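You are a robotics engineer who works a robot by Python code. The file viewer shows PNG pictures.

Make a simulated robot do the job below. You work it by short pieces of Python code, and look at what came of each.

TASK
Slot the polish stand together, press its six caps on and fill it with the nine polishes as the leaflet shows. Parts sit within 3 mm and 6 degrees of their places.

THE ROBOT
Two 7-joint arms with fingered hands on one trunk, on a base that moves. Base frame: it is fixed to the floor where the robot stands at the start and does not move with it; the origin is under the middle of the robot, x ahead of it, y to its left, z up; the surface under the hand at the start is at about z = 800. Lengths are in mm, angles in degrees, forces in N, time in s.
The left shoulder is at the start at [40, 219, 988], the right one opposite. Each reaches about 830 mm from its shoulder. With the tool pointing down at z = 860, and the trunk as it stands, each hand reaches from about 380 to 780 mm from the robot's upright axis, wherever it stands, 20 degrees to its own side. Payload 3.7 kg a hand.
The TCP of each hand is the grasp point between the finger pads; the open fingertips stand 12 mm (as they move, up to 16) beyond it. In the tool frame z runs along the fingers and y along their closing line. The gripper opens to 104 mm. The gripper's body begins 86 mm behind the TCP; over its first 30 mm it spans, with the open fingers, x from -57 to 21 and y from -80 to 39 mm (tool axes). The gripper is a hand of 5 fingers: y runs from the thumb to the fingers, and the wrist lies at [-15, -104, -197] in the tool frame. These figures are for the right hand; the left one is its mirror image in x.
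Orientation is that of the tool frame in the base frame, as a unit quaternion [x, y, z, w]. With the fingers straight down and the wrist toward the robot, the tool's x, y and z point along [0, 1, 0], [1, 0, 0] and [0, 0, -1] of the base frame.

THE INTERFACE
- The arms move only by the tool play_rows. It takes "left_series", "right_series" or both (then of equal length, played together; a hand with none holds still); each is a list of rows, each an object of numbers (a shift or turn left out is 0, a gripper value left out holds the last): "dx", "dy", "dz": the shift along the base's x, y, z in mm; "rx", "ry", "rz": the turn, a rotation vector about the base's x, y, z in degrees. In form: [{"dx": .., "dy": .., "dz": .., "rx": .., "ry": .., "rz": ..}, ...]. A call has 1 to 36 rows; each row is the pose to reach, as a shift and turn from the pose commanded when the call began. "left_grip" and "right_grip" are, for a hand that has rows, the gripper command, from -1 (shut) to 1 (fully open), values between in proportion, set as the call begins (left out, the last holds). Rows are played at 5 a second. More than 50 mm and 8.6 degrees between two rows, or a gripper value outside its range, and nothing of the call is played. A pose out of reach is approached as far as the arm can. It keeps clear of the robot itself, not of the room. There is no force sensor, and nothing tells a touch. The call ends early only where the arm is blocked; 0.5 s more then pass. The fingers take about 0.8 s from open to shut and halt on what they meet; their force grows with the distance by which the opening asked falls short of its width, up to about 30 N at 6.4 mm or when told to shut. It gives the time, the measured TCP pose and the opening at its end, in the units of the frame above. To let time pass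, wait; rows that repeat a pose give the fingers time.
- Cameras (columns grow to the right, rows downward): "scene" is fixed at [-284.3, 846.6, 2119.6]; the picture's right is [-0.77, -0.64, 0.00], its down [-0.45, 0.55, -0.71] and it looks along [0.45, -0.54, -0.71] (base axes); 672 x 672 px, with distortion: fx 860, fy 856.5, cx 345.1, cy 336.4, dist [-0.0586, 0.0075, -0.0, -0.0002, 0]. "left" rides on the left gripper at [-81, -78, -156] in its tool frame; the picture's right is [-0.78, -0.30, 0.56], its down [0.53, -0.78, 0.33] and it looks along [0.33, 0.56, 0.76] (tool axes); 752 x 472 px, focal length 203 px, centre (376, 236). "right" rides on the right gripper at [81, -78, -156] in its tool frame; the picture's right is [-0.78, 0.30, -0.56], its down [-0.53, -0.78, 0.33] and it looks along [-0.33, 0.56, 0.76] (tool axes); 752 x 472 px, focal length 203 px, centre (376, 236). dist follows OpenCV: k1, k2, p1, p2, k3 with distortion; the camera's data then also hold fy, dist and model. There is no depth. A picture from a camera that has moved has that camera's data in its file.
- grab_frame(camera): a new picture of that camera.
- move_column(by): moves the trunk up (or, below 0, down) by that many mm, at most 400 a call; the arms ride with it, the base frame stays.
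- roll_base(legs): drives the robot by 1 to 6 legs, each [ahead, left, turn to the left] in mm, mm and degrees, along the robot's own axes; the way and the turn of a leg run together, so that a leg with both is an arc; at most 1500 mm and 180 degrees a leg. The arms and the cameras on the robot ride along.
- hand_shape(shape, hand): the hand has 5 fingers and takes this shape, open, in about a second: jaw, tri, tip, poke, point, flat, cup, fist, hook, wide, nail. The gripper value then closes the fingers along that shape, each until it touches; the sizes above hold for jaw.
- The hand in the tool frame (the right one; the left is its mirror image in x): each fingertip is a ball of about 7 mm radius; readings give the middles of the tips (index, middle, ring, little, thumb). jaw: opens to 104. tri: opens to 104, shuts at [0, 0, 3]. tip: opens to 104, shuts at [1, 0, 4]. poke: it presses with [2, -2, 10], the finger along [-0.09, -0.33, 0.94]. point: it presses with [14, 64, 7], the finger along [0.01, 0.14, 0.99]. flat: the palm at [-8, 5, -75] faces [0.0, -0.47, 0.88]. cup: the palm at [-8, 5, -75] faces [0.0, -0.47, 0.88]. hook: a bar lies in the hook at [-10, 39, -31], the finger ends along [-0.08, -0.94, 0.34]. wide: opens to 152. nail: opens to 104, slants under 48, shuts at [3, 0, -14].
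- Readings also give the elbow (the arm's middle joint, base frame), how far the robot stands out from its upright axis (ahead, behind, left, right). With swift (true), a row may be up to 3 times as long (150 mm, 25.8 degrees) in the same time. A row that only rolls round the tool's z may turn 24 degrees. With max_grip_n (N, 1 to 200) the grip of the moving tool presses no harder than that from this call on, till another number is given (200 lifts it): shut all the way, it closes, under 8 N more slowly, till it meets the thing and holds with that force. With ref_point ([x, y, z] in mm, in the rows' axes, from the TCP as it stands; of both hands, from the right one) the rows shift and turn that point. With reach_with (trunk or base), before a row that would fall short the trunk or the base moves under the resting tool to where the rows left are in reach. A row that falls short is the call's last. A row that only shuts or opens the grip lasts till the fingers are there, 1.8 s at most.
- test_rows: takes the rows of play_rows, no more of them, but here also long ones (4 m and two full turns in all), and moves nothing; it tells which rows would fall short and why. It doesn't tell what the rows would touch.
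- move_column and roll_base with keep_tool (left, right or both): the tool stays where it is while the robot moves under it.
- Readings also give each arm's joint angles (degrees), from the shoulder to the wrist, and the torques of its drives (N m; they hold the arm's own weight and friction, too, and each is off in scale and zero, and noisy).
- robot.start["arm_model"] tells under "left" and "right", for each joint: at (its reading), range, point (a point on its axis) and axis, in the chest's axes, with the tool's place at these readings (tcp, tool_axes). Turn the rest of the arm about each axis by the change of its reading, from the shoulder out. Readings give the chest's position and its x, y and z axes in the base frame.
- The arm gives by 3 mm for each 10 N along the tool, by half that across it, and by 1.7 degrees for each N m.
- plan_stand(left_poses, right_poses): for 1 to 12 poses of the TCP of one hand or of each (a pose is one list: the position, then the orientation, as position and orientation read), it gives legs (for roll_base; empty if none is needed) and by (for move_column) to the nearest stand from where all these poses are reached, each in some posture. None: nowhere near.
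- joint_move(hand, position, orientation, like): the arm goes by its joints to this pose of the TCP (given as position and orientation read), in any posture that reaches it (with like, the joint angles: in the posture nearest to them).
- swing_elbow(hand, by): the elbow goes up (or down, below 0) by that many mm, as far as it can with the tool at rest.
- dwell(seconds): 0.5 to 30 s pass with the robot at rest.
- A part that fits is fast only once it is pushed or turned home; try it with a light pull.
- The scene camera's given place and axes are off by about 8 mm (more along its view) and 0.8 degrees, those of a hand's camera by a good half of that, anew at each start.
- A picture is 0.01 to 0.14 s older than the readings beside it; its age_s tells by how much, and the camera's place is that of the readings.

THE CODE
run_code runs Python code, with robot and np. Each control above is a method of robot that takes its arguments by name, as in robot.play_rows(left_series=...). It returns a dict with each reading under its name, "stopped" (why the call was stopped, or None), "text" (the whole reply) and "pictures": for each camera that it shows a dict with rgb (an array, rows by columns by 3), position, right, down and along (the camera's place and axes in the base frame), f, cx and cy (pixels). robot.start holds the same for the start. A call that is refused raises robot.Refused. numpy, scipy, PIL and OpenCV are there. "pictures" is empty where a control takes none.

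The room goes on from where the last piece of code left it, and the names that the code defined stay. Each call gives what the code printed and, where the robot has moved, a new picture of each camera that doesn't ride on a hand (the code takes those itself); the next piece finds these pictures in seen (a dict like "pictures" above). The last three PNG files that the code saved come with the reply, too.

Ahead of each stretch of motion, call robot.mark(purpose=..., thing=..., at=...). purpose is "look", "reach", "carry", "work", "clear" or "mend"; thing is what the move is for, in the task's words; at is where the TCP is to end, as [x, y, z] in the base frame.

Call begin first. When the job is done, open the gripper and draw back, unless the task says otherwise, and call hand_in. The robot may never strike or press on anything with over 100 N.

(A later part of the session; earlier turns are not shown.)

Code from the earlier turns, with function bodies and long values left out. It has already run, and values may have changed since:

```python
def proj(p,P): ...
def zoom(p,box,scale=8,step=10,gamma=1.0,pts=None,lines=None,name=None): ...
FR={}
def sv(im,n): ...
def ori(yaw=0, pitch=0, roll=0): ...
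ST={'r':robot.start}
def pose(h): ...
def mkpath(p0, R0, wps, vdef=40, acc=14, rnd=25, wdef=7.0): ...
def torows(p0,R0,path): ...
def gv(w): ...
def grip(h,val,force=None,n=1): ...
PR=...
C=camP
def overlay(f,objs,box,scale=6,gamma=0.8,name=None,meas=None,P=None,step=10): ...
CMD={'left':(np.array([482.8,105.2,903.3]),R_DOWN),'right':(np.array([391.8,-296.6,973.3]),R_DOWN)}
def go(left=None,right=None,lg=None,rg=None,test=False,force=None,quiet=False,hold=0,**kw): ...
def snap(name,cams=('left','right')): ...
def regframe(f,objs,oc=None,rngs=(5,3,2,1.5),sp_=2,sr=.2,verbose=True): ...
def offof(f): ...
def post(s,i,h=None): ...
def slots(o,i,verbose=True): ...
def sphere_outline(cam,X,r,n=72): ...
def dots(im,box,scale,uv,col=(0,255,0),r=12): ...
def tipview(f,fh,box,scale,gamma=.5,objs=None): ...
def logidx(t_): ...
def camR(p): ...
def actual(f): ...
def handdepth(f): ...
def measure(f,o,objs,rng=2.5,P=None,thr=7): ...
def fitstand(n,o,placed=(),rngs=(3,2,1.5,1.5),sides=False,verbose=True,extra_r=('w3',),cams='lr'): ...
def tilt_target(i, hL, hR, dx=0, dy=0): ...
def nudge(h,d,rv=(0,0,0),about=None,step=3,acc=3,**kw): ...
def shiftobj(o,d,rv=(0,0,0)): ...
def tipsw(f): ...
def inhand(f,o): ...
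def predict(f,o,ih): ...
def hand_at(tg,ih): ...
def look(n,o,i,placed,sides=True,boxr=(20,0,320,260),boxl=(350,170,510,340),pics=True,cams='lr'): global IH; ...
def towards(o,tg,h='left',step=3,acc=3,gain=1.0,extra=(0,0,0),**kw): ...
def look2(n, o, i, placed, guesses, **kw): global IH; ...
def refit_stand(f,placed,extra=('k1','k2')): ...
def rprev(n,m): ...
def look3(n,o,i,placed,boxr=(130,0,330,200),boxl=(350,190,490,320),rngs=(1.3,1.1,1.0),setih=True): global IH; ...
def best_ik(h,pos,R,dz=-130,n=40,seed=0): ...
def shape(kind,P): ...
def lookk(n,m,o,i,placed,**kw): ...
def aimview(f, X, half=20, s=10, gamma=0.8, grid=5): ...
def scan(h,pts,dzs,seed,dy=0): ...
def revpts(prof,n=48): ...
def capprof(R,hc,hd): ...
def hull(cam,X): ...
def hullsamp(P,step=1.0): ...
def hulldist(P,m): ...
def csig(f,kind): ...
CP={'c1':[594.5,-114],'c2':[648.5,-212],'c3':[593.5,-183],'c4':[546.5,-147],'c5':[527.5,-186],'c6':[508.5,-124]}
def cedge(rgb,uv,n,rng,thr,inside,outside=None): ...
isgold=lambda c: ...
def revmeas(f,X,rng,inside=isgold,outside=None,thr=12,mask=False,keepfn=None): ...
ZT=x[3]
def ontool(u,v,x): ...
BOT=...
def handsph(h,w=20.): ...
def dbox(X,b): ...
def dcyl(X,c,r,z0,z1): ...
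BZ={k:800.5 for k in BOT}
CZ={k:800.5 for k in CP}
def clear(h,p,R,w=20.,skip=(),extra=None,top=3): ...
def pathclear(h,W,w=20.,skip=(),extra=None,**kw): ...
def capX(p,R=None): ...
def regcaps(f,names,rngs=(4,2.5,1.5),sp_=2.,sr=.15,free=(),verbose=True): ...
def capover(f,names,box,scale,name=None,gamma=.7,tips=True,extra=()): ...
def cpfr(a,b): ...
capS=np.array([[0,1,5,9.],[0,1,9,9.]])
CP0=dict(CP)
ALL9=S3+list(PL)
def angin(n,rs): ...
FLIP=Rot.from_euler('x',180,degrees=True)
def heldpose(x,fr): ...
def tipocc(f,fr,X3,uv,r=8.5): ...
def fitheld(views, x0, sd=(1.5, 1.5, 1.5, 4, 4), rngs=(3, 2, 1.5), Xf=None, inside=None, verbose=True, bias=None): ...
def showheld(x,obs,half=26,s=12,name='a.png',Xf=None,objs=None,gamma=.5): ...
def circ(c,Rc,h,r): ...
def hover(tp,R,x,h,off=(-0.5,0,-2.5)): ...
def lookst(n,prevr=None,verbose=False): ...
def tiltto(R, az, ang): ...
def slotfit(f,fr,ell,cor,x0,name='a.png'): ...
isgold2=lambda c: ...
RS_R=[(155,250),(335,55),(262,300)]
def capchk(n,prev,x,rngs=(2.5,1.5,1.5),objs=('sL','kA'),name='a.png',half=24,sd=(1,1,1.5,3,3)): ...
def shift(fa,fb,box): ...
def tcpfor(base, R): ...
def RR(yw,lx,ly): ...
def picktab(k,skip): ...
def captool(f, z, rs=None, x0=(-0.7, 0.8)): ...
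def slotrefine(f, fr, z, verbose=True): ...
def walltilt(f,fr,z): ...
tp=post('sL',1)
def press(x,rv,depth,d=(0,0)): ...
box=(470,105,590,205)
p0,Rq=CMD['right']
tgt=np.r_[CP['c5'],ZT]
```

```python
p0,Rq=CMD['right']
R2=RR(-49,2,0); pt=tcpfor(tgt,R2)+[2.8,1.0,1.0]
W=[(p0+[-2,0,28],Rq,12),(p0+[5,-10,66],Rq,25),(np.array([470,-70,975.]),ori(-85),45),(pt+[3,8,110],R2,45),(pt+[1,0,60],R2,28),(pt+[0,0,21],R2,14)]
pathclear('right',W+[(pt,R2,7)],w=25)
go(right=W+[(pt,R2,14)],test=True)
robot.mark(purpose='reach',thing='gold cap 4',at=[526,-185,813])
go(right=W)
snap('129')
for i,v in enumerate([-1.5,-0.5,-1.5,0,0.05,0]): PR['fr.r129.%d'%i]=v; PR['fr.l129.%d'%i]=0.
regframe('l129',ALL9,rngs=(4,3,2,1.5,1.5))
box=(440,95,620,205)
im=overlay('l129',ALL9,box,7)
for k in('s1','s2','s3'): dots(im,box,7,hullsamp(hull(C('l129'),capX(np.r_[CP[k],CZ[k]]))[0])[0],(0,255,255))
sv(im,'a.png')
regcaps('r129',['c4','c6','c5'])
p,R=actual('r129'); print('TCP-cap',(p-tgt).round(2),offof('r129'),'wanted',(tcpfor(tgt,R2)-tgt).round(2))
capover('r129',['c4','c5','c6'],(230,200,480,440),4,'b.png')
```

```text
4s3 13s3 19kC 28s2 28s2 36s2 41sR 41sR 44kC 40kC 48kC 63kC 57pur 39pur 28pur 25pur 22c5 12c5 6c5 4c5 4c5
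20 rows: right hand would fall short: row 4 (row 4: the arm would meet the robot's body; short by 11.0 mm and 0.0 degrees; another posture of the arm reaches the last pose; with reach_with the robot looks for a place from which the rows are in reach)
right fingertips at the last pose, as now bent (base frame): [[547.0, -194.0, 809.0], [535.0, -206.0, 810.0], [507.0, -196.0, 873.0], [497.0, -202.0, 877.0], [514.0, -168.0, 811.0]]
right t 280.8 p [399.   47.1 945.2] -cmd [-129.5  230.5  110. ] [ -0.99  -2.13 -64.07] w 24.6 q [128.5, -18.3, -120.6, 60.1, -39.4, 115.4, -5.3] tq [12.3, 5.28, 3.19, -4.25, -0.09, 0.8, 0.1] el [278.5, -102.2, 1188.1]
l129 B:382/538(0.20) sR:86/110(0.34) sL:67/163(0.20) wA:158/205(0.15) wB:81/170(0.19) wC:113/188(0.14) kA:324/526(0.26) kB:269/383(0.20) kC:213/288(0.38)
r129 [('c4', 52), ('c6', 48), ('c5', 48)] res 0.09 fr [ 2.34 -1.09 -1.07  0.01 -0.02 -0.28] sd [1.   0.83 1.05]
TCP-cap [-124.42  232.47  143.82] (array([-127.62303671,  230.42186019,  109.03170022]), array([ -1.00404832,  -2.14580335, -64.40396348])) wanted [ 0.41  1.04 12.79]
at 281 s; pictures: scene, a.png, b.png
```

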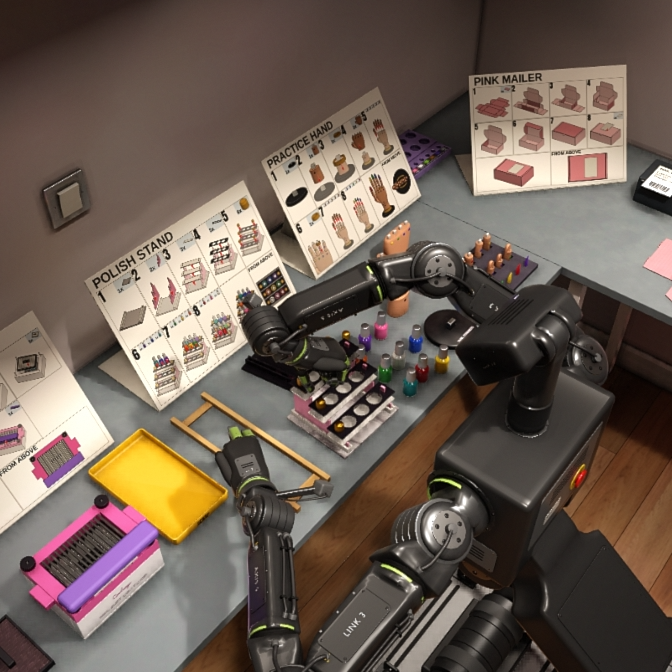

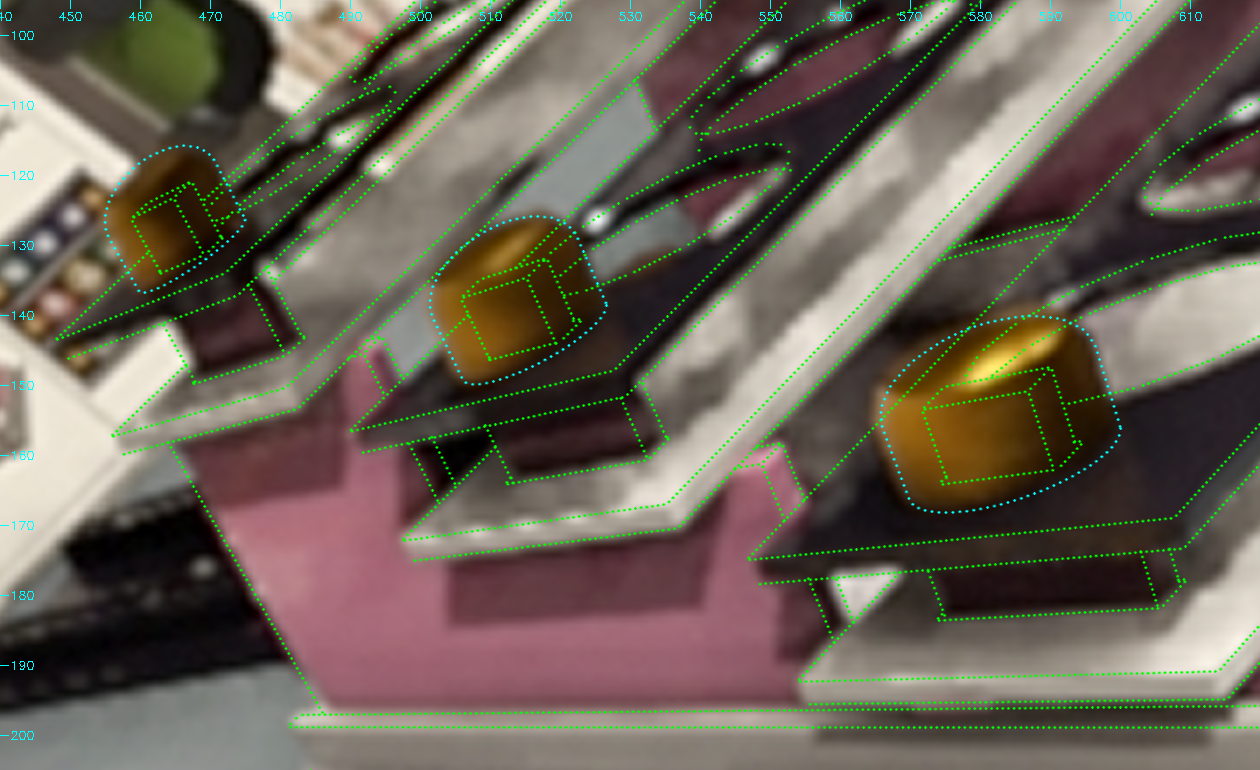

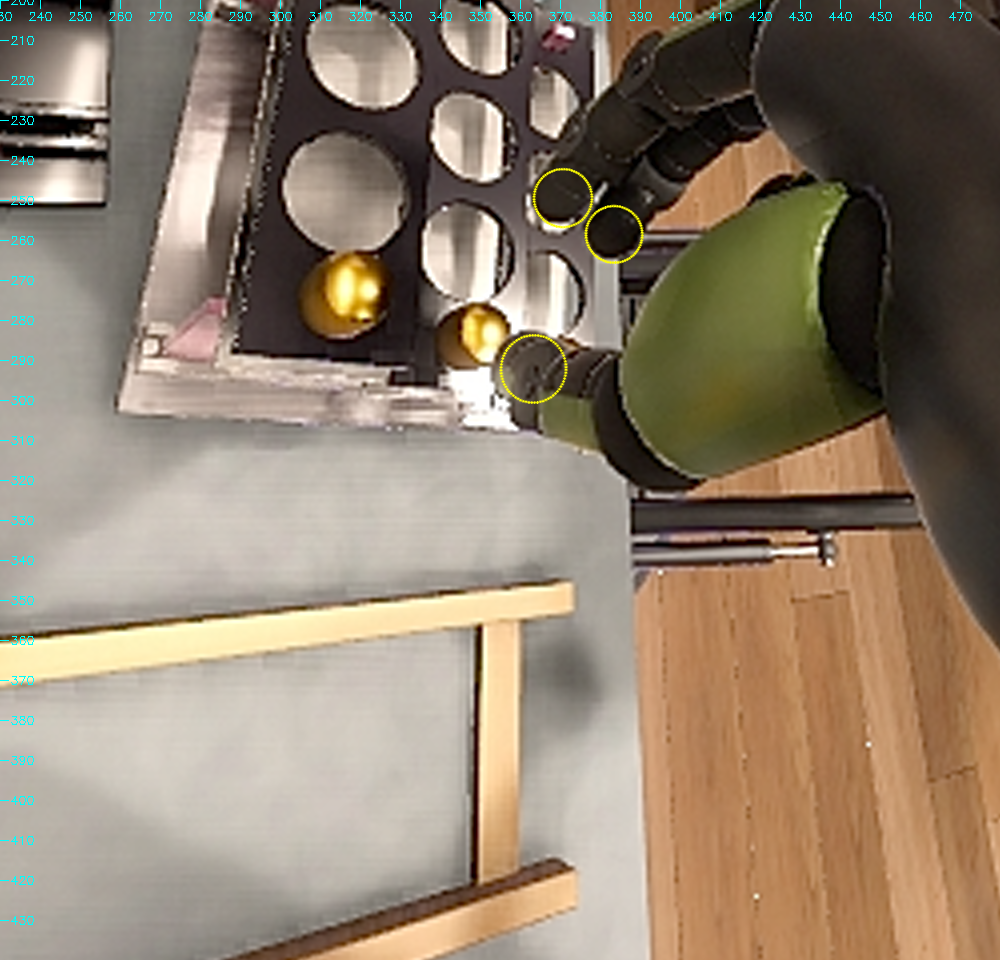

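```python
print(ST['r']['text'][:700])
print(robot.test_rows(right_series=[{'dx':0.}])['text'])
p,R=pose('right'); print(p,(R.apply(np.array(ST['r']['right_fingertips']))+p).round(1))
```

```text
time_s: 280.8
left_position: [417.2, 233.7, 883.2]
left_orientation: [0.831, 0.48, 0.141, 0.245]
left_width: 70.2
left_shape: tri
left_fingertips: [[-9.1, 41.5, 3.7], [9.0, 40.4, 4.1], [25.0, -7.5, -54.8], [36.3, -8.4, -61.5], [0.0, -41.4, 3.5]]
left_joint angles: [121.7, 94.9, -124.6, 139.6, 49.8, -25.4, 38.8]
left_joint torques: [4.14, -4.32, 5.52, -0.72, -0.63, 0.99, 0.27]
left_elbow: [38.1, 536.9, 993.7]
right_position: [399.0, 47.1, 945.2]
right_orientation: [0.98, -0.2, 0.003, 0.0]
right_width: 24.6
right_shape: tri
right_fingertips: [[7.4, 20.3, 4.0], [-9.2, 19.8, 4.2], [-24.8, -7.6, -55.4], [-35.8, -7.8, -62.3], [0.1, -20.7, 2.7]]
right_joint angles: [128.5, -18.3, -120.6, 60.1, -39.
every row is in reach
right fingertips at the last pose, as now bent (base frame): [[399.0, 26.0, 943.0], [383.0, 33.0, 942.0], [378.0, 64.0, 1002.0], [369.0, 69.0, 1008.0], [407.0, 67.0, 944.0]]
[399.   47.1 945.2] [[ 397.9   25.5  941.2]
 [ 382.8   32.5  940.9]
 [ 378.8   63.9 1000.5]
 [ 368.8   68.4 1007.3]
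 [ 407.2   66.1  942.5]]
at 281 s; pictures: scene
```

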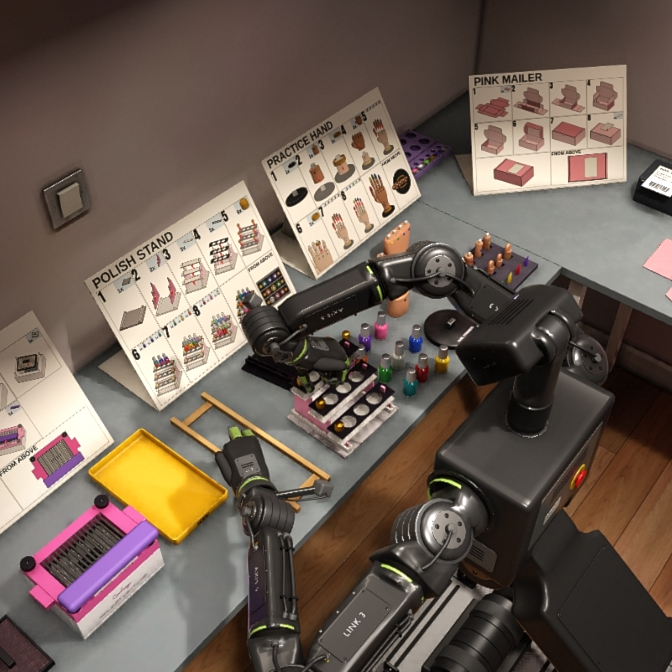

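```python
CMD['right']=(np.array([399.2,47.7,946.7]),Rq)
def reach_ok(left=None,right=None,**kw):
    a={}; ser={}
    for h,w in(('left',left),('right',right)):
        if w is not None:
            p0,R0=CMD[h]; ser[h]=torows(p0,R0,mkpath(p0,R0,w,**kw))
    n=max(len(s) for s in ser.values())
    for h in ser: a[h+'_series']=ser[h]+[ser[h][-1]]*(n-len(ser[h]))
    t=robot.test_rows(**a)['text']; ok='every row is in reach' in t
    print(n,'rows',t.split('\n')[0][:260]); return ok
def sgo(left=None,right=None,then=None,**kw):
    mk={k:v for k,v in kw.items() if k in('acc','rnd')}
    if not reach_ok(left=left,right=(right+(then or []) if right else None),**mk): raise RuntimeError('out of reach, nothing moved')
    return go(left=left,right=right,**kw)
p0=CMD['right'][0]
W=[(p0+[0,-30,8],ori(-100),30),(np.array([455,-75,972.]),ori(-80),45),(pt+[3,8,110],R2,45),(pt+[1,0,60],R2,28),(pt+[0,0,21],R2,14)]
pathclear('right',W+[(pt,R2,7)],w=25)
sgo(right=W,then=[(pt,R2,14)])
snap('130')
for i,v in enumerate([-1.5,-0.5,-1.5,0,0.05,0]): PR['fr.r130.%d'%i]=v
regcaps('r130',['c4','c6','c5'])
p,R=actual('r130'); print('TCP-cap',(p-tgt).round(2),offof('r130'),'wanted',(tcpfor(tgt,R2)-tgt).round(2))
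capover('r130',['c4','c5','c6'],(280,200,520,440),4,'b.png')
```

```text
25s2 27s2 30s2 34kC 32sR 37sR 34kC 40kC 60kC 57pur 39pur 28pur 25pur 22c5 12c5 6c5 4c5 4c5
17 rows every row is in reach
right t 284.2 p [ 528.4 -182.9  833.9] -cmd [-0.1  0.5 -1.3] [-0.15  0.02 -0.03] w 24.6 q [118.1, 26.3, -123.2, 98.7, -99.6, 84.3, -62.9] tq [14.17, -1.04, 5.48, -3.31, -0.61, 0.32, 0.15] el [301.8, -345.0, 1137.2]
r130 [('c4', 54), ('c6', 66), ('c5', 46)] res 0.155 fr [-0.21 -1.   -1.49 -0.02  0.03 -0.19] sd [0.51 0.43 0.37]
TCP-cap [ 1.4   1.01 33.  ] (array([-1.81135433, -1.03768087, -1.78402188]), array([-0.1195687 ,  0.10330659, -0.31022642])) wanted [ 0.41  1.04 12.79]
at 284 s; pictures: scene, b.png
```

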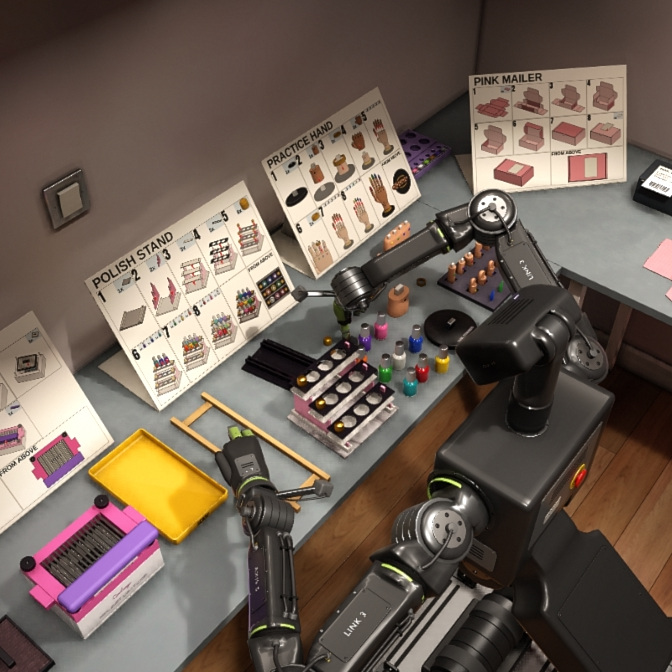

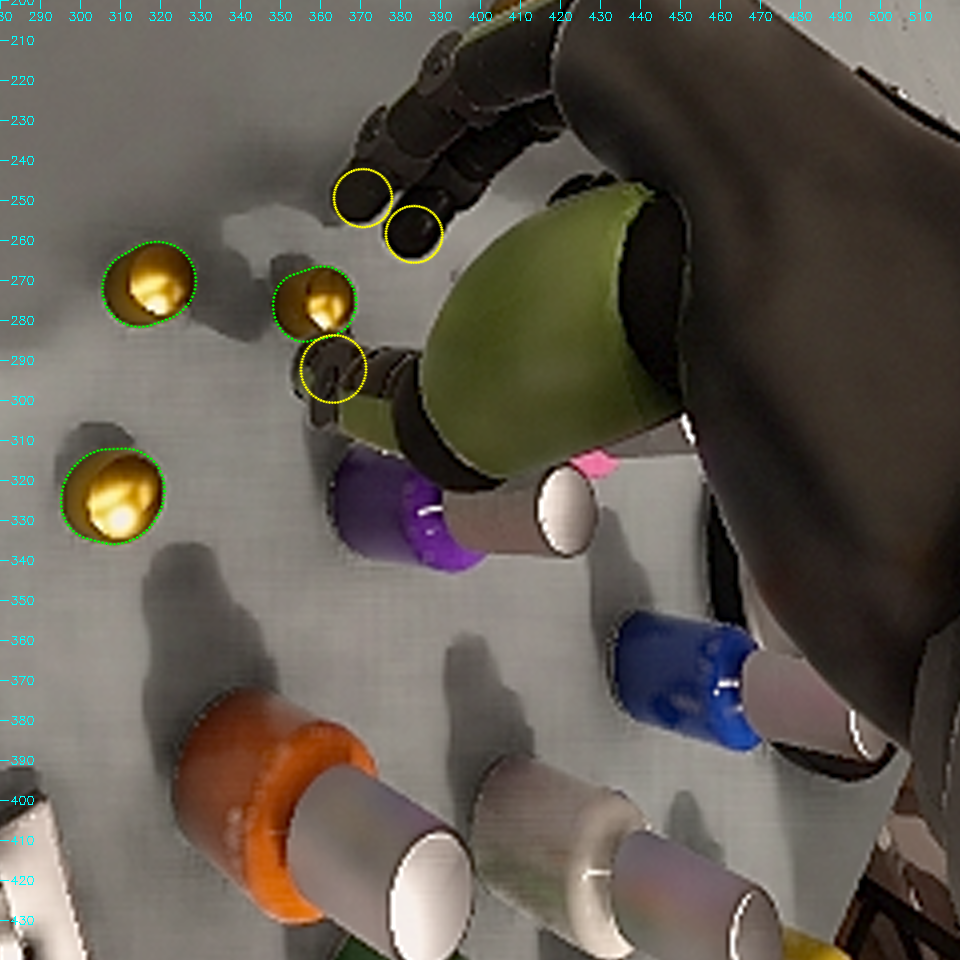

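```python
BM=dict(R=14.2,hb=32.,hs=38.,r0=9.5,r1=8.6,H=65.)
def ring(c,h,r,n=48):
    a=np.linspace(0,2*np.pi,n,endpoint=False); return np.stack([c[0]+r*np.cos(a),c[1]+r*np.sin(a),c[2]+h+0*a],1)
def botover(f,names,box,scale,name=None,gamma=.7):
    im=zoom(FR[f],box,scale,gamma=gamma)
    for k in names:
        c=np.r_[BOT[k],BZ[k]]
        for h,r in ((0,BM['R']),(BM['hb'],BM['R']),(BM['hs'],BM['r0']),(BM['H'],BM['r1'])):
            X=ring(c,h,r)
            if ((X-C(f)['position'])@C(f)['along']).min()>20: dots(im,box,scale,proj(C(f),X),(0,255,0))
    if name: sv(im,name)
    return im
botover('r130',BOT,(310,290,540,472),5,'a.png')
botover('r108',BOT,(235,85,420,260),6,'b.png')
print(BOT,BZ)
```

```text
{'orange': [445, -130.6], 'green': [388.5, -141], 'purple': [475, -185], 'pink': [470.5, -235], 'white': [388.5, -188], 'blue': [389, -249], 'teal': [327, -142.6], 'red': [330.5, -188], 'yellow': [312.5, -235.6]} {'orange': 800.5, 'green': 800.5, 'purple': 800.5, 'pink': 800.5, 'white': 800.5, 'blue': 800.5, 'teal': 800.5, 'red': 800.5, 'yellow': 800.5}
at 284 s; pictures: a.png, b.png
```

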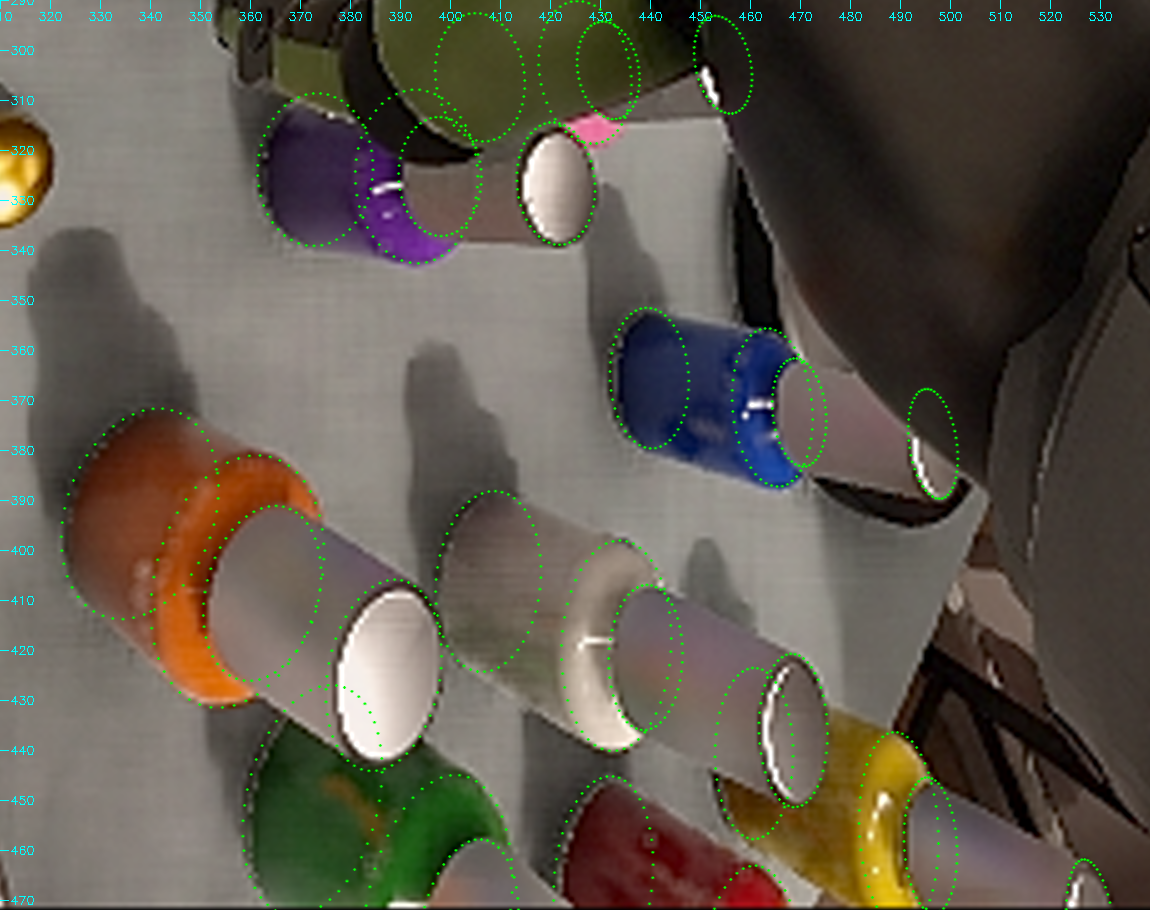

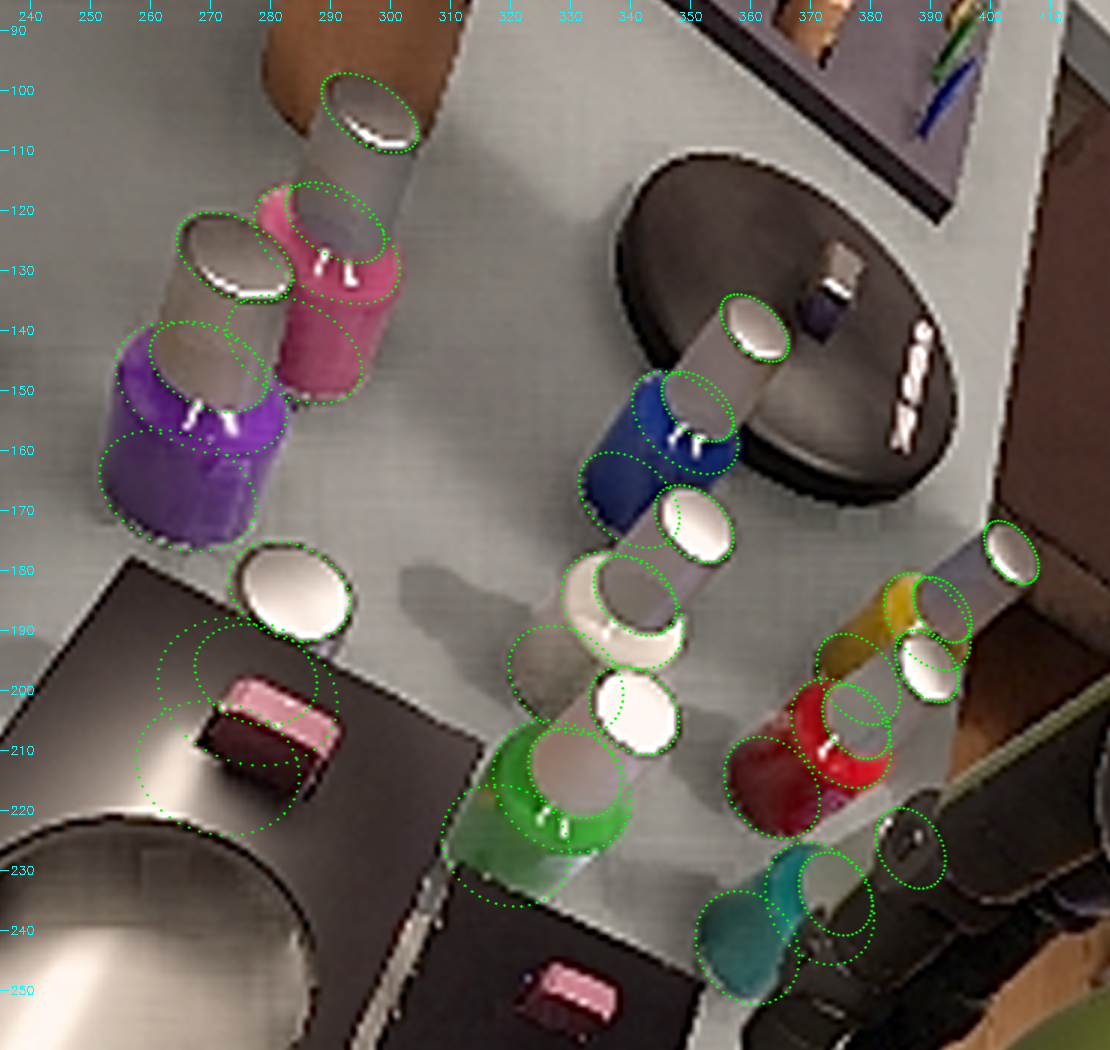

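```python
p0,Rq=CMD['right']
go(right=[(p0+[-0.6,0,-10],Rq,7),(p0+[-0.6,0,-20.8],Rq,5)],acc=3)
snap('131',('right',)); cpfr('r131','r130')
regcaps('r131',['c4','c6','c5'])
p,R=actual('r131'); print('TCP-cap',(p-tgt).round(2),'cap mid in tool',R.inv().apply(tgt+[0,0,9.3]-p).round(2))
im=capover('r131',['c4','c5','c6'],(300,235,460,350),6,'a.png',gamma=.6)
```

```text
right t 285.4 p [ 528.5 -183.9  813.5] -cmd [ 0.6 -0.5 -0.9] [-0.15  0.03 -0.14] w 24.6 q [115.9, 26.1, -124.1, 98.9, -101.6, 83.0, -61.0] tq [14.55, -1.7, 5.14, -2.79, -0.63, 0.31, 0.14] el [308.3, -344.6, 1127.5]
r131 [('c4', 57), ('c6', 82), ('c5', 31)] res 0.14 fr [-0.26 -1.61 -0.68 -0.04  0.03 -0.23] sd [0.46 0.41 0.32]
TCP-cap [ 1.68  0.49 13.19] cap mid in tool [-1.48 -0.63  3.95]
at 285 s; pictures: scene, a.png
```

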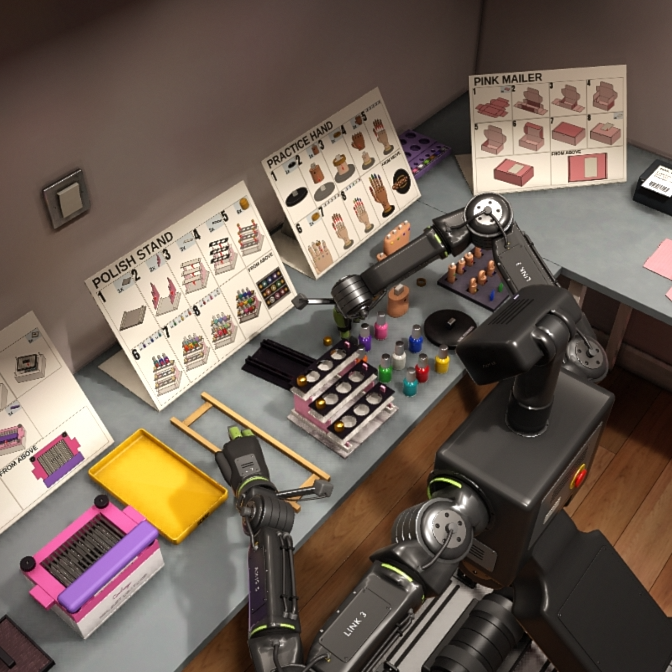

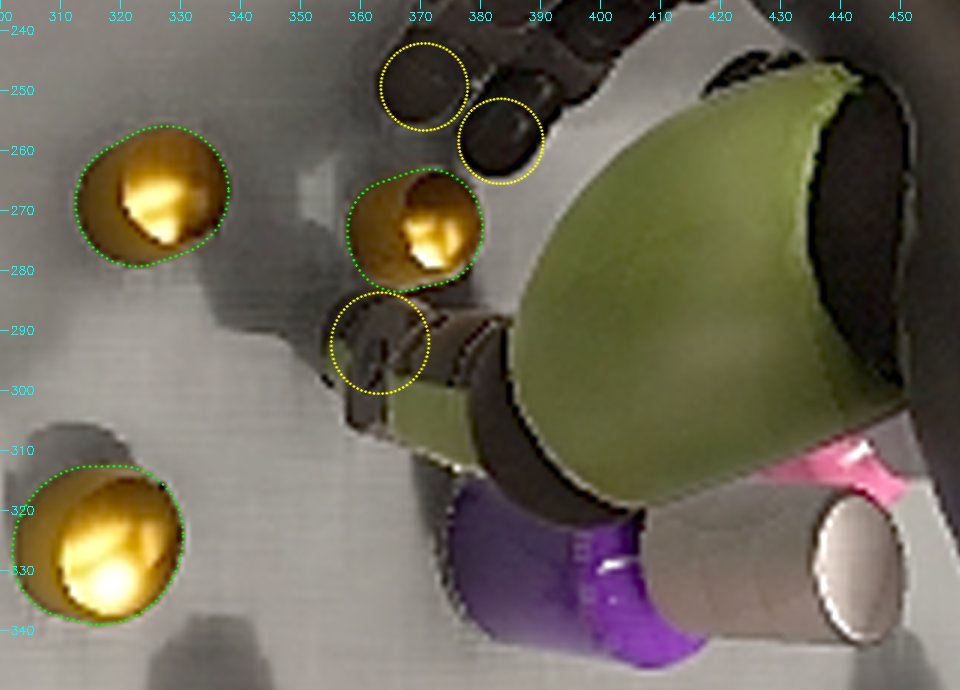

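```python
grip('right',-1,force=7,n=5)
CP0['c5']=CP.pop('c5')
robot.mark(purpose='carry',thing='gold cap 4',at=[438,-77,928])
p0,Rq=CMD['right']
go(right=[(p0+[0,0,10],Rq,5),(p0+[2,0,38],Rq,12)],acc=4)
snap('132',('right',))
print([ST['r']['right_fingertips'][i] for i in(0,1,4)])
for i in range(6): PR['fr.r132.%d'%i]=0.
x1,obs=fitheld([('r132','r132',RS_R)],[-1.0,0.3,13.0,0,0],sd=(1.5,1.5,.7,2,2),rngs=(2.5,1.5,1.5),inside=isgold2)
showheld(x1,obs,half=22,s=14)
c=C('l130') if 'fr.l130.0' in PR else C('l129')
for X,az,an,yw in [((400,45,980),128,38,-62),((415,15,975),127,40,-62)]:
    RL=tiltto(ori(yw),az,an); X=np.array(X,float); cb=X+RL.apply([-1,0,13]); d=c['position']-cb; L=np.linalg.norm(d)
    print(X,'px',proj(c,cb[None])[0].round(0),'dist',L.round(0),'cos',(d@RL.apply([0,0,1])/L).round(2))
    W=[(p0+[5,4,105],Rq,30),(np.array([490,-105,975.]),tiltto(ori(-52),az,10),45),(X,RL,40)]
    pathclear('right',W,w=10,extra=capS); reach_ok(right=W)
```

```text
right t 287.2 p [ 528.5 -183.9  813.8] -cmd [ 0.6 -0.5 -0.6] [-0.15  0.03 -0.14] w 8.3 q [115.9, 26.1, -124.1, 98.9, -101.6, 83.1, -61.1] tq [14.29, -1.09, 4.79, -3.37, -0.43, 0.39, 0.09] el [308.3, -344.6, 1127.5]
  tips [[8.6, 9.7, 4.0], [-9.1, 14.3, 5.4], [-25.7, -6.9, -61.7], [-36.6, -7.5, -67.3], [0.6, -13.1, 3.4]]
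right t 288.9 p [ 530.9 -183.7  852.8] -cmd [ 1.  -0.3  0.4] [-0.15  0.03 -0.14] w 9.7 q [119.4, 26.6, -121.9, 97.8, -98.3, 85.8, -64.9] tq [14.62, -1.26, 5.33, -3.35, -0.55, 0.35, 0.0] el [298.1, -346.4, 1143.5]
[[9.8, 11.6, 3.5], [-9.0, 14.4, 4.1], [0.6, -13.1, 3.4]]
[('r132', 14)] res 0.14 x [-1.79  1.59 12.79 -0.03  0.56] sd [0.38 0.54 0.72 1.95 1.97]
[400.  45. 980.] px [480.  54.] dist 240.0 cos 0.6
30pur 41pur 56pur 65kC 53kC 45sR 40sR 45kC 42s2 37s2 38s2
11 rows every row is in reach
[415.  15. 975.] px [490.  52.] dist 273.0 cos 0.62
30pur 42pur 56pur 64kC 53kC 45sR 39sR 39sR 42kC 41kC 39s2
11 rows every row is in reach
at 289 s; pictures: scene, a.png
```

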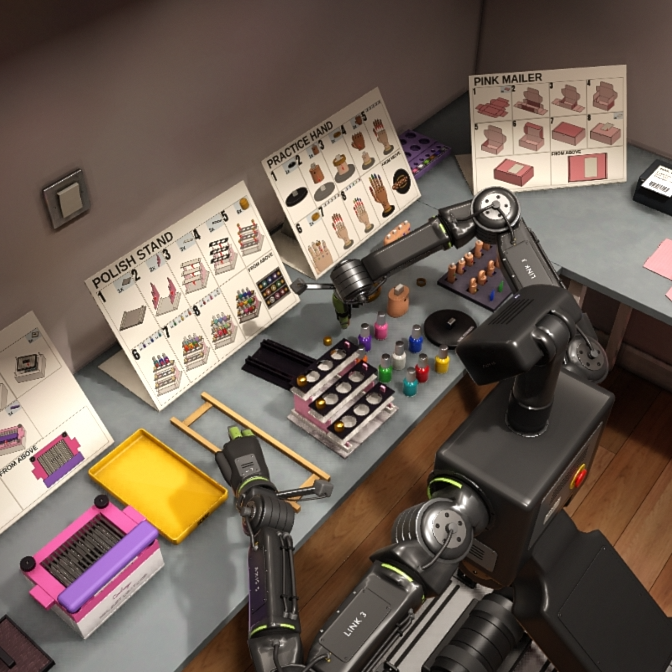

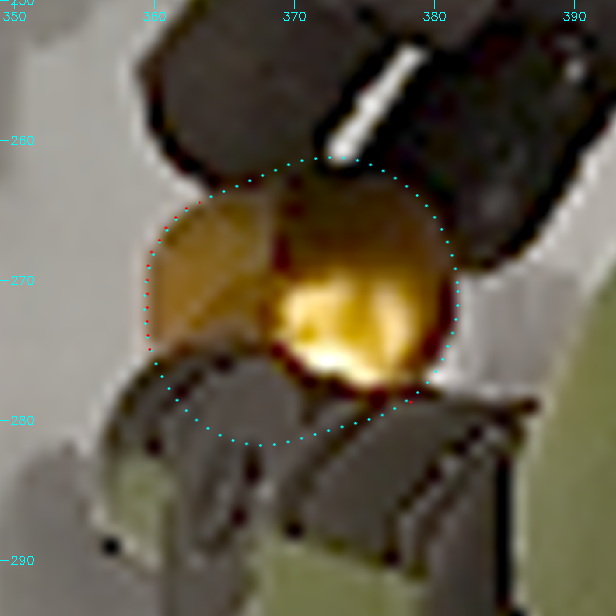

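```python
RL=tiltto(ori(-62),128,38); X=np.array([402,40,980.])
W=[(p0+[5,4,105],Rq,30),(np.array([490,-105,975.]),tiltto(ori(-52),128,10),45),(X,RL,40)]
sgo(right=W)
def looksnap(n,x):
    snap(n)
    for i in range(6): PR['fr.r%s.%d'%(n,i)]=0.; PR['fr.l%s.%d'%(n,i)]=0.
    regframe('l'+n,ALL9,rngs=(4,3,2,1.5,1.5),verbose=False)
    cb,Rc=heldpose(x,'r'+n); uv=proj(C('l'+n),cb[None])[0].round().astype(int)
    box=(uv[0]-22,max(0,uv[1]-26),uv[0]+22,uv[1]+19)
    sv(zoom(FR['l'+n],box,20,gamma=.8,step=5),'a.png'); print(box); return np.array(box[:2])
o=looksnap('133',x1)
```

```text
11 rows every row is in reach
right t 291.5 p [404.7  42.7 978.7] -cmd [ 2.7  2.7 -1.3] [-0.09  0.07 -0.07] w 9.0 q [122.6, 9.9, -99.0, 80.4, -53.6, 97.1, -50.8] tq [14.11, 1.6, 5.3, -3.78, 0.19, 0.11, 0.04] el [306.3, -256.2, 1176.4]
(np.int64(462), np.int64(29), np.int64(506), np.int64(74))
at 292 s; pictures: scene, a.png
```

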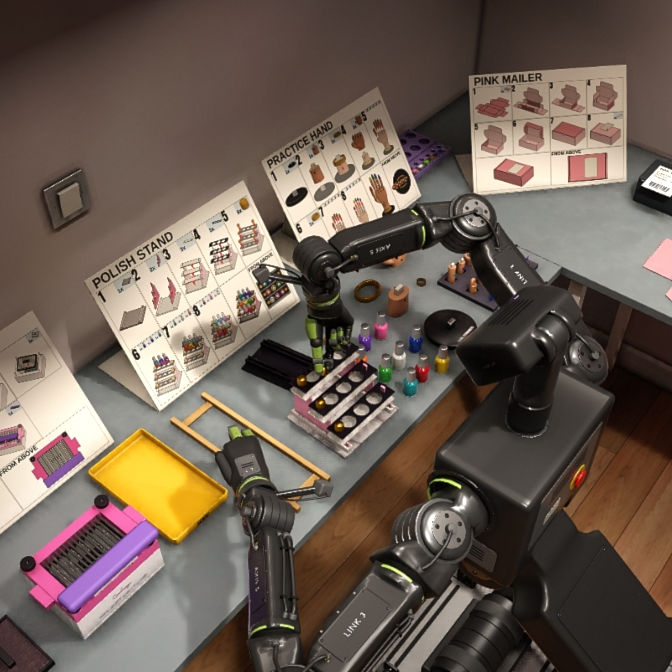

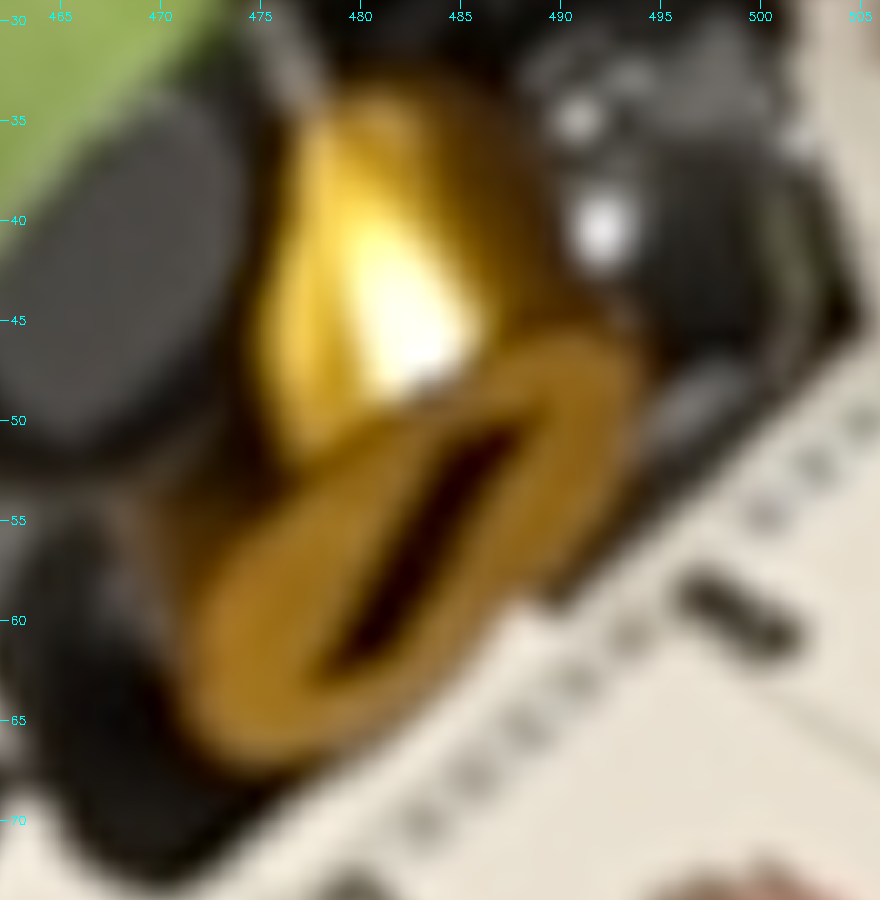

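```python
ell=np.array([(652,385),(620,335),(560,325),(480,365),(380,420),(290,490),(215,575),(180,670),(210,755),(280,778),(370,740),(450,675),(520,595),(610,505)])/20+o
cor=np.array([(450,440),(545,412),(405,655),(310,688)])/20+o
z=slotfit('l133','r133',ell,cor,x1)
slotrefine('l133','r133',z); z2=walltilt('l133','r133',z); slotrefine('l133','r133',z2)
Rexp=(R2.inv()*FLIP.inv()); print('tilt expected from the pick',np.degrees((R2.inv()*ori(-49)).as_rotvec()).round(1))
z3=z.copy(); z3[3:5]=np.degrees((R2.inv()*ori(-49)).as_rotvec())[:2]; slotrefine('l133','r133',z3)
```

```text
cost 14.9 pos [-1.   0.2 14.2] tilt [-3.   2.2] slot angle in tool (x->y) 36.5 +- 2.6 size [10.71  4.62  9.02]
refined: centre [-0.3   0.09] angle 35.6 size [10.7   4.08] blur 0.72 rms 6.7
tilt about the view axis: ellipse -1.6 highlights 0.5 -> tilt [-3.4  0.1]
refined: centre [-0.31  0.1 ] angle 34.1 size [10.41  4.22] blur 0.73 rms 6.8
tilt expected from the pick [-1.3  1.5 -0. ]
refined: centre [-0.32  0.07] angle 34.0 size [10.41  4.02] blur 0.72 rms 7.2
at 292 s; pictures: a.png
```

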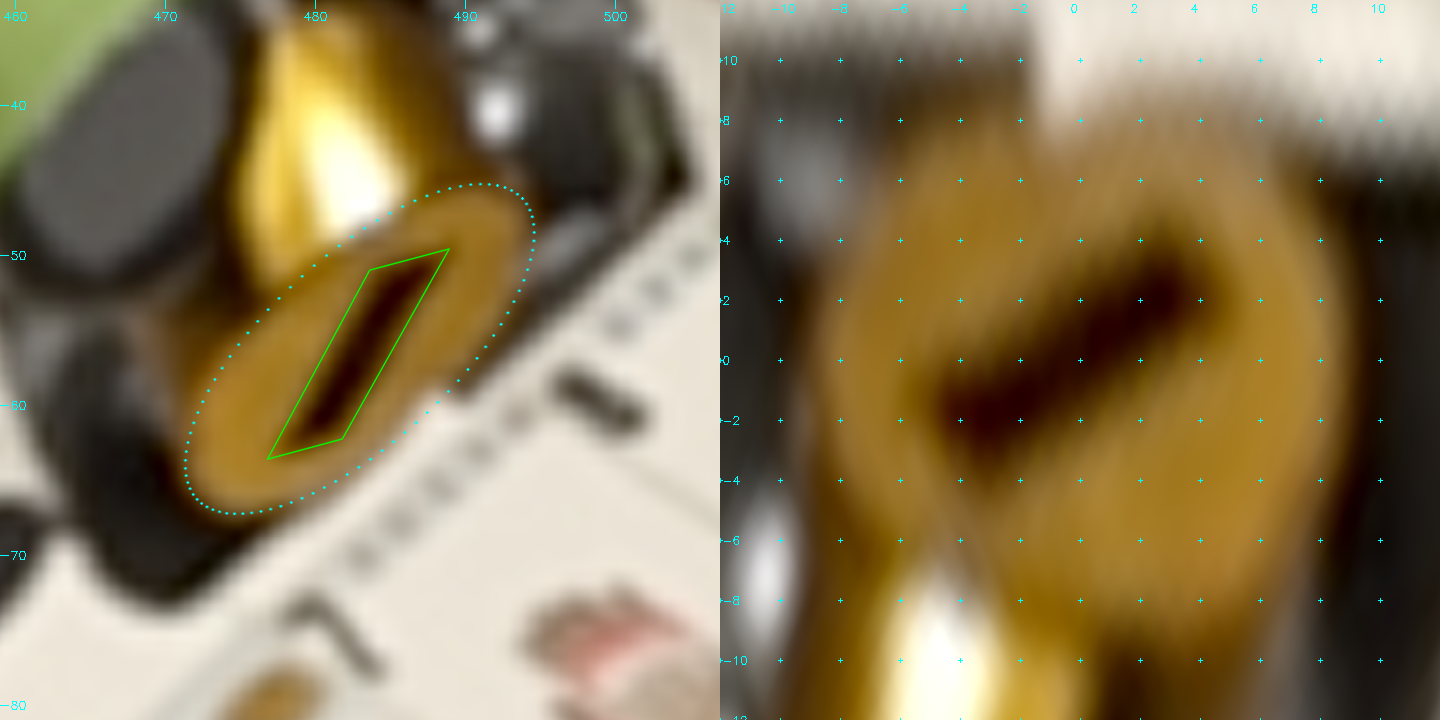

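```python
tp=post('sR',2); print(tp)
xh=np.array([-1.8,1.5,13.5,-1.5,1.5]); R1=RR(-57.2,-3,0)
ph=hover(tp,R1,xh,5.5,off=(-1.0,-0.5,-1)); print(ph)
W=[(ph+[-5,20,32],R1,35),(ph+[0,0,14],R1,18),(ph,R1,9)]
pathclear('right',W,w=10,extra=capS)
sgo(right=W,then=[(ph+[0,0,-22],R1,20)])
x2=capchk('134',None,xh,sd=(1.2,1.2,.7,2,2))
box=(290,200,420,330); sv(np.hstack([overlay('r134',ALL9,box,6,.5),zoom(FR['r134'],box,6,gamma=.5)]),'b.png')
```

```text
[437.78770992 -77.3292119  925.31082343]
[438.78067213 -74.59328722 945.32898127]
39s2 42s2 47kC 46kC 45kC 44kC 41sR 32sR 19sR 10sR 2sR
13 rows every row is in reach
right t 294.0 p [437.9 -74.1 944.8] -cmd [-0.9  0.5 -0.5] [-0.18 -0.04  0.08] w 9.1 q [133.5, 11.6, -113.8, 103.3, -78.5, 97.6, -43.5] tq [12.03, 0.64, 4.23, -3.99, -0.55, 0.55, 0.13] el [278.0, -262.7, 1218.4]
fr r [-1.71, 1.23, 1.53, -0.52, -0.55, -0.02] l [1.17, -0.62, 0.12, -0.02, 0.22, -0.03] off [-1.44  0.86  0.18]
[('r134', 14), ('l134', 24)] res 0.27 x [-2.27  2.8  14.67 -2.12  1.26] sd [0.18 0.58 0.3  1.9  1.45]
cap base - tip top [-0.3   1.18  6.71] axis [-0.099  0.021  0.995]
cap base - tip top [ 0.08 -0.18  5.58] axis [-0.101  0.032  0.994]
[[7.7, 10.1, 4.0], [-9.0, 14.4, 4.1], [0.1, -12.7, 3.1]]
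at 294 s; pictures: scene, a.png, b.png
```

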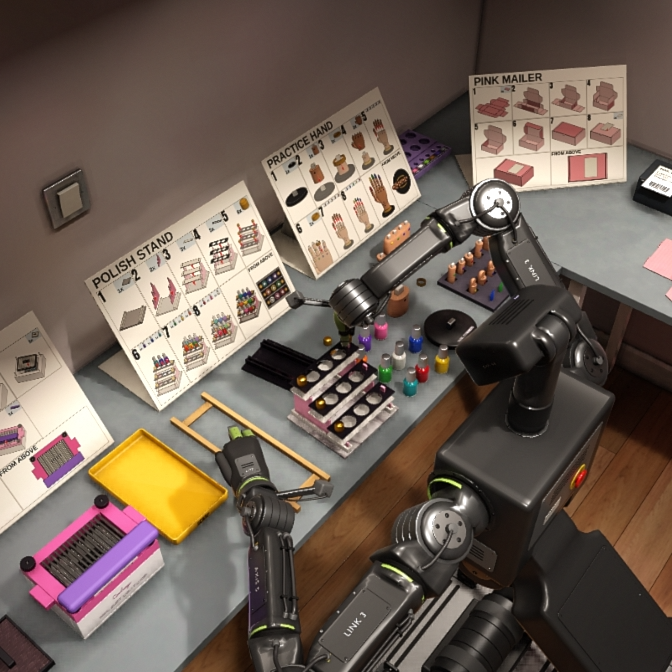

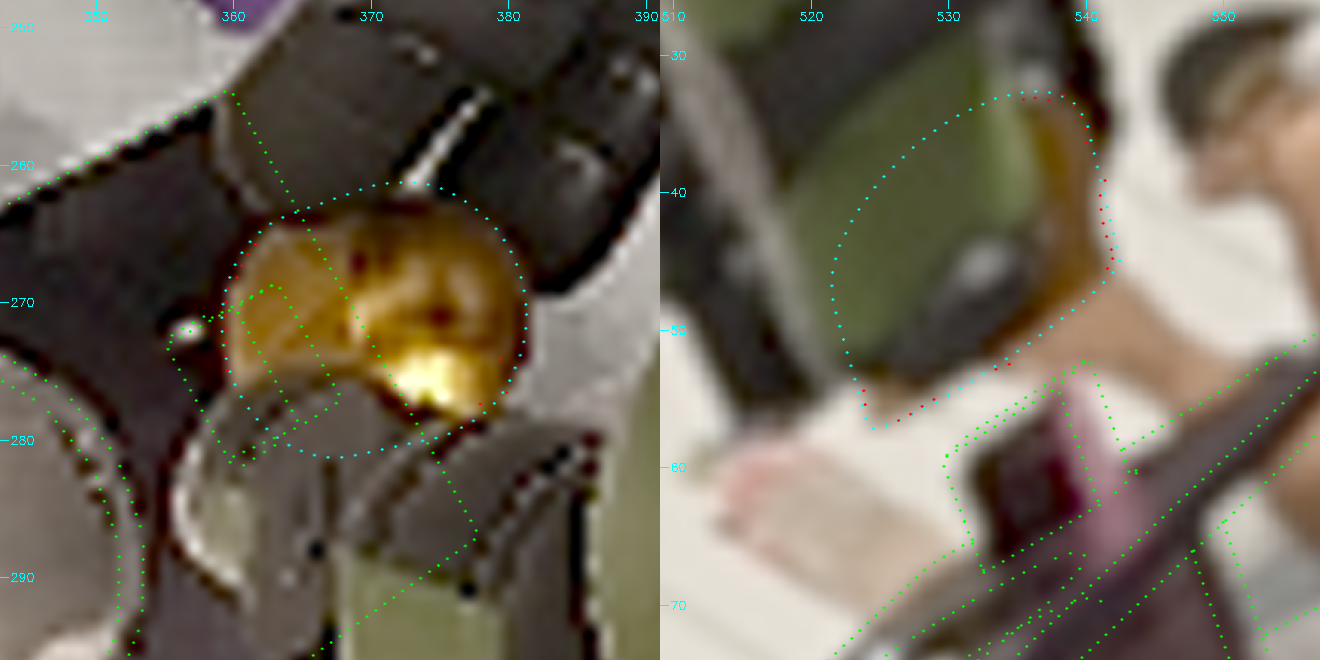

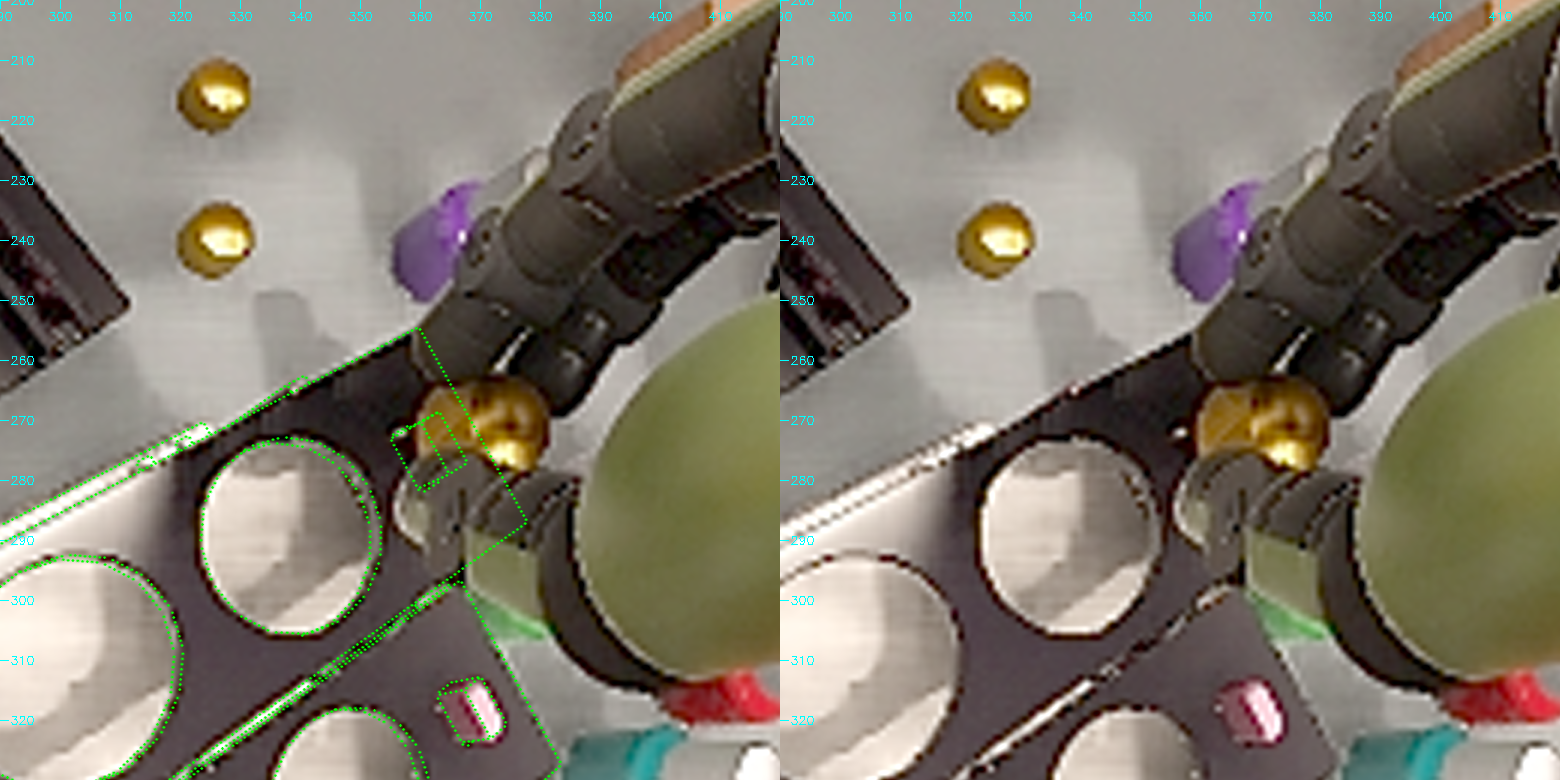

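```python
xh=np.array([-2.1,2.3,14.2,-1.8,1.4])
nudge('right',(-0.3,0.2,-3.6))
x2=capchk('135','134',xh,sd=(1,1,.8,2,2))
```

```text
right t 294.9 p [438.5 -74.9 939.4] -cmd [ 0.  -0.5 -2.3] [-0.18 -0.04  0.08] w 9.1 q [133.1, 11.5, -114.0, 103.6, -78.8, 97.3, -43.0] tq [11.9, 1.41, 4.31, -4.03, -0.59, 0.56, 0.05] el [273.8, -263.4, 1216.3]
fr r [-2.03, -0.06, -0.2, -0.58, -0.61, 0.01] l [1.3, -0.51, 0.08, -0.02, 0.23, -0.01] off [-1.05  0.61 -1.08]
[('r135', 14), ('l135', 23)] res 0.21 x [-2.5   2.62 14.84 -2.01  0.74] sd [0.2  0.51 0.28 1.82 1.51]
cap base - tip top [0.01 0.29 1.18] axis [-0.1    0.026  0.995]
cap base - tip top [-0.11 -0.2   0.53] axis [-0.093  0.036  0.995]
[[7.7, 10.1, 4.0], [-9.0, 14.4, 4.1], [0.1, -12.7, 3.1]]
at 295 s; pictures: scene, a.png
```

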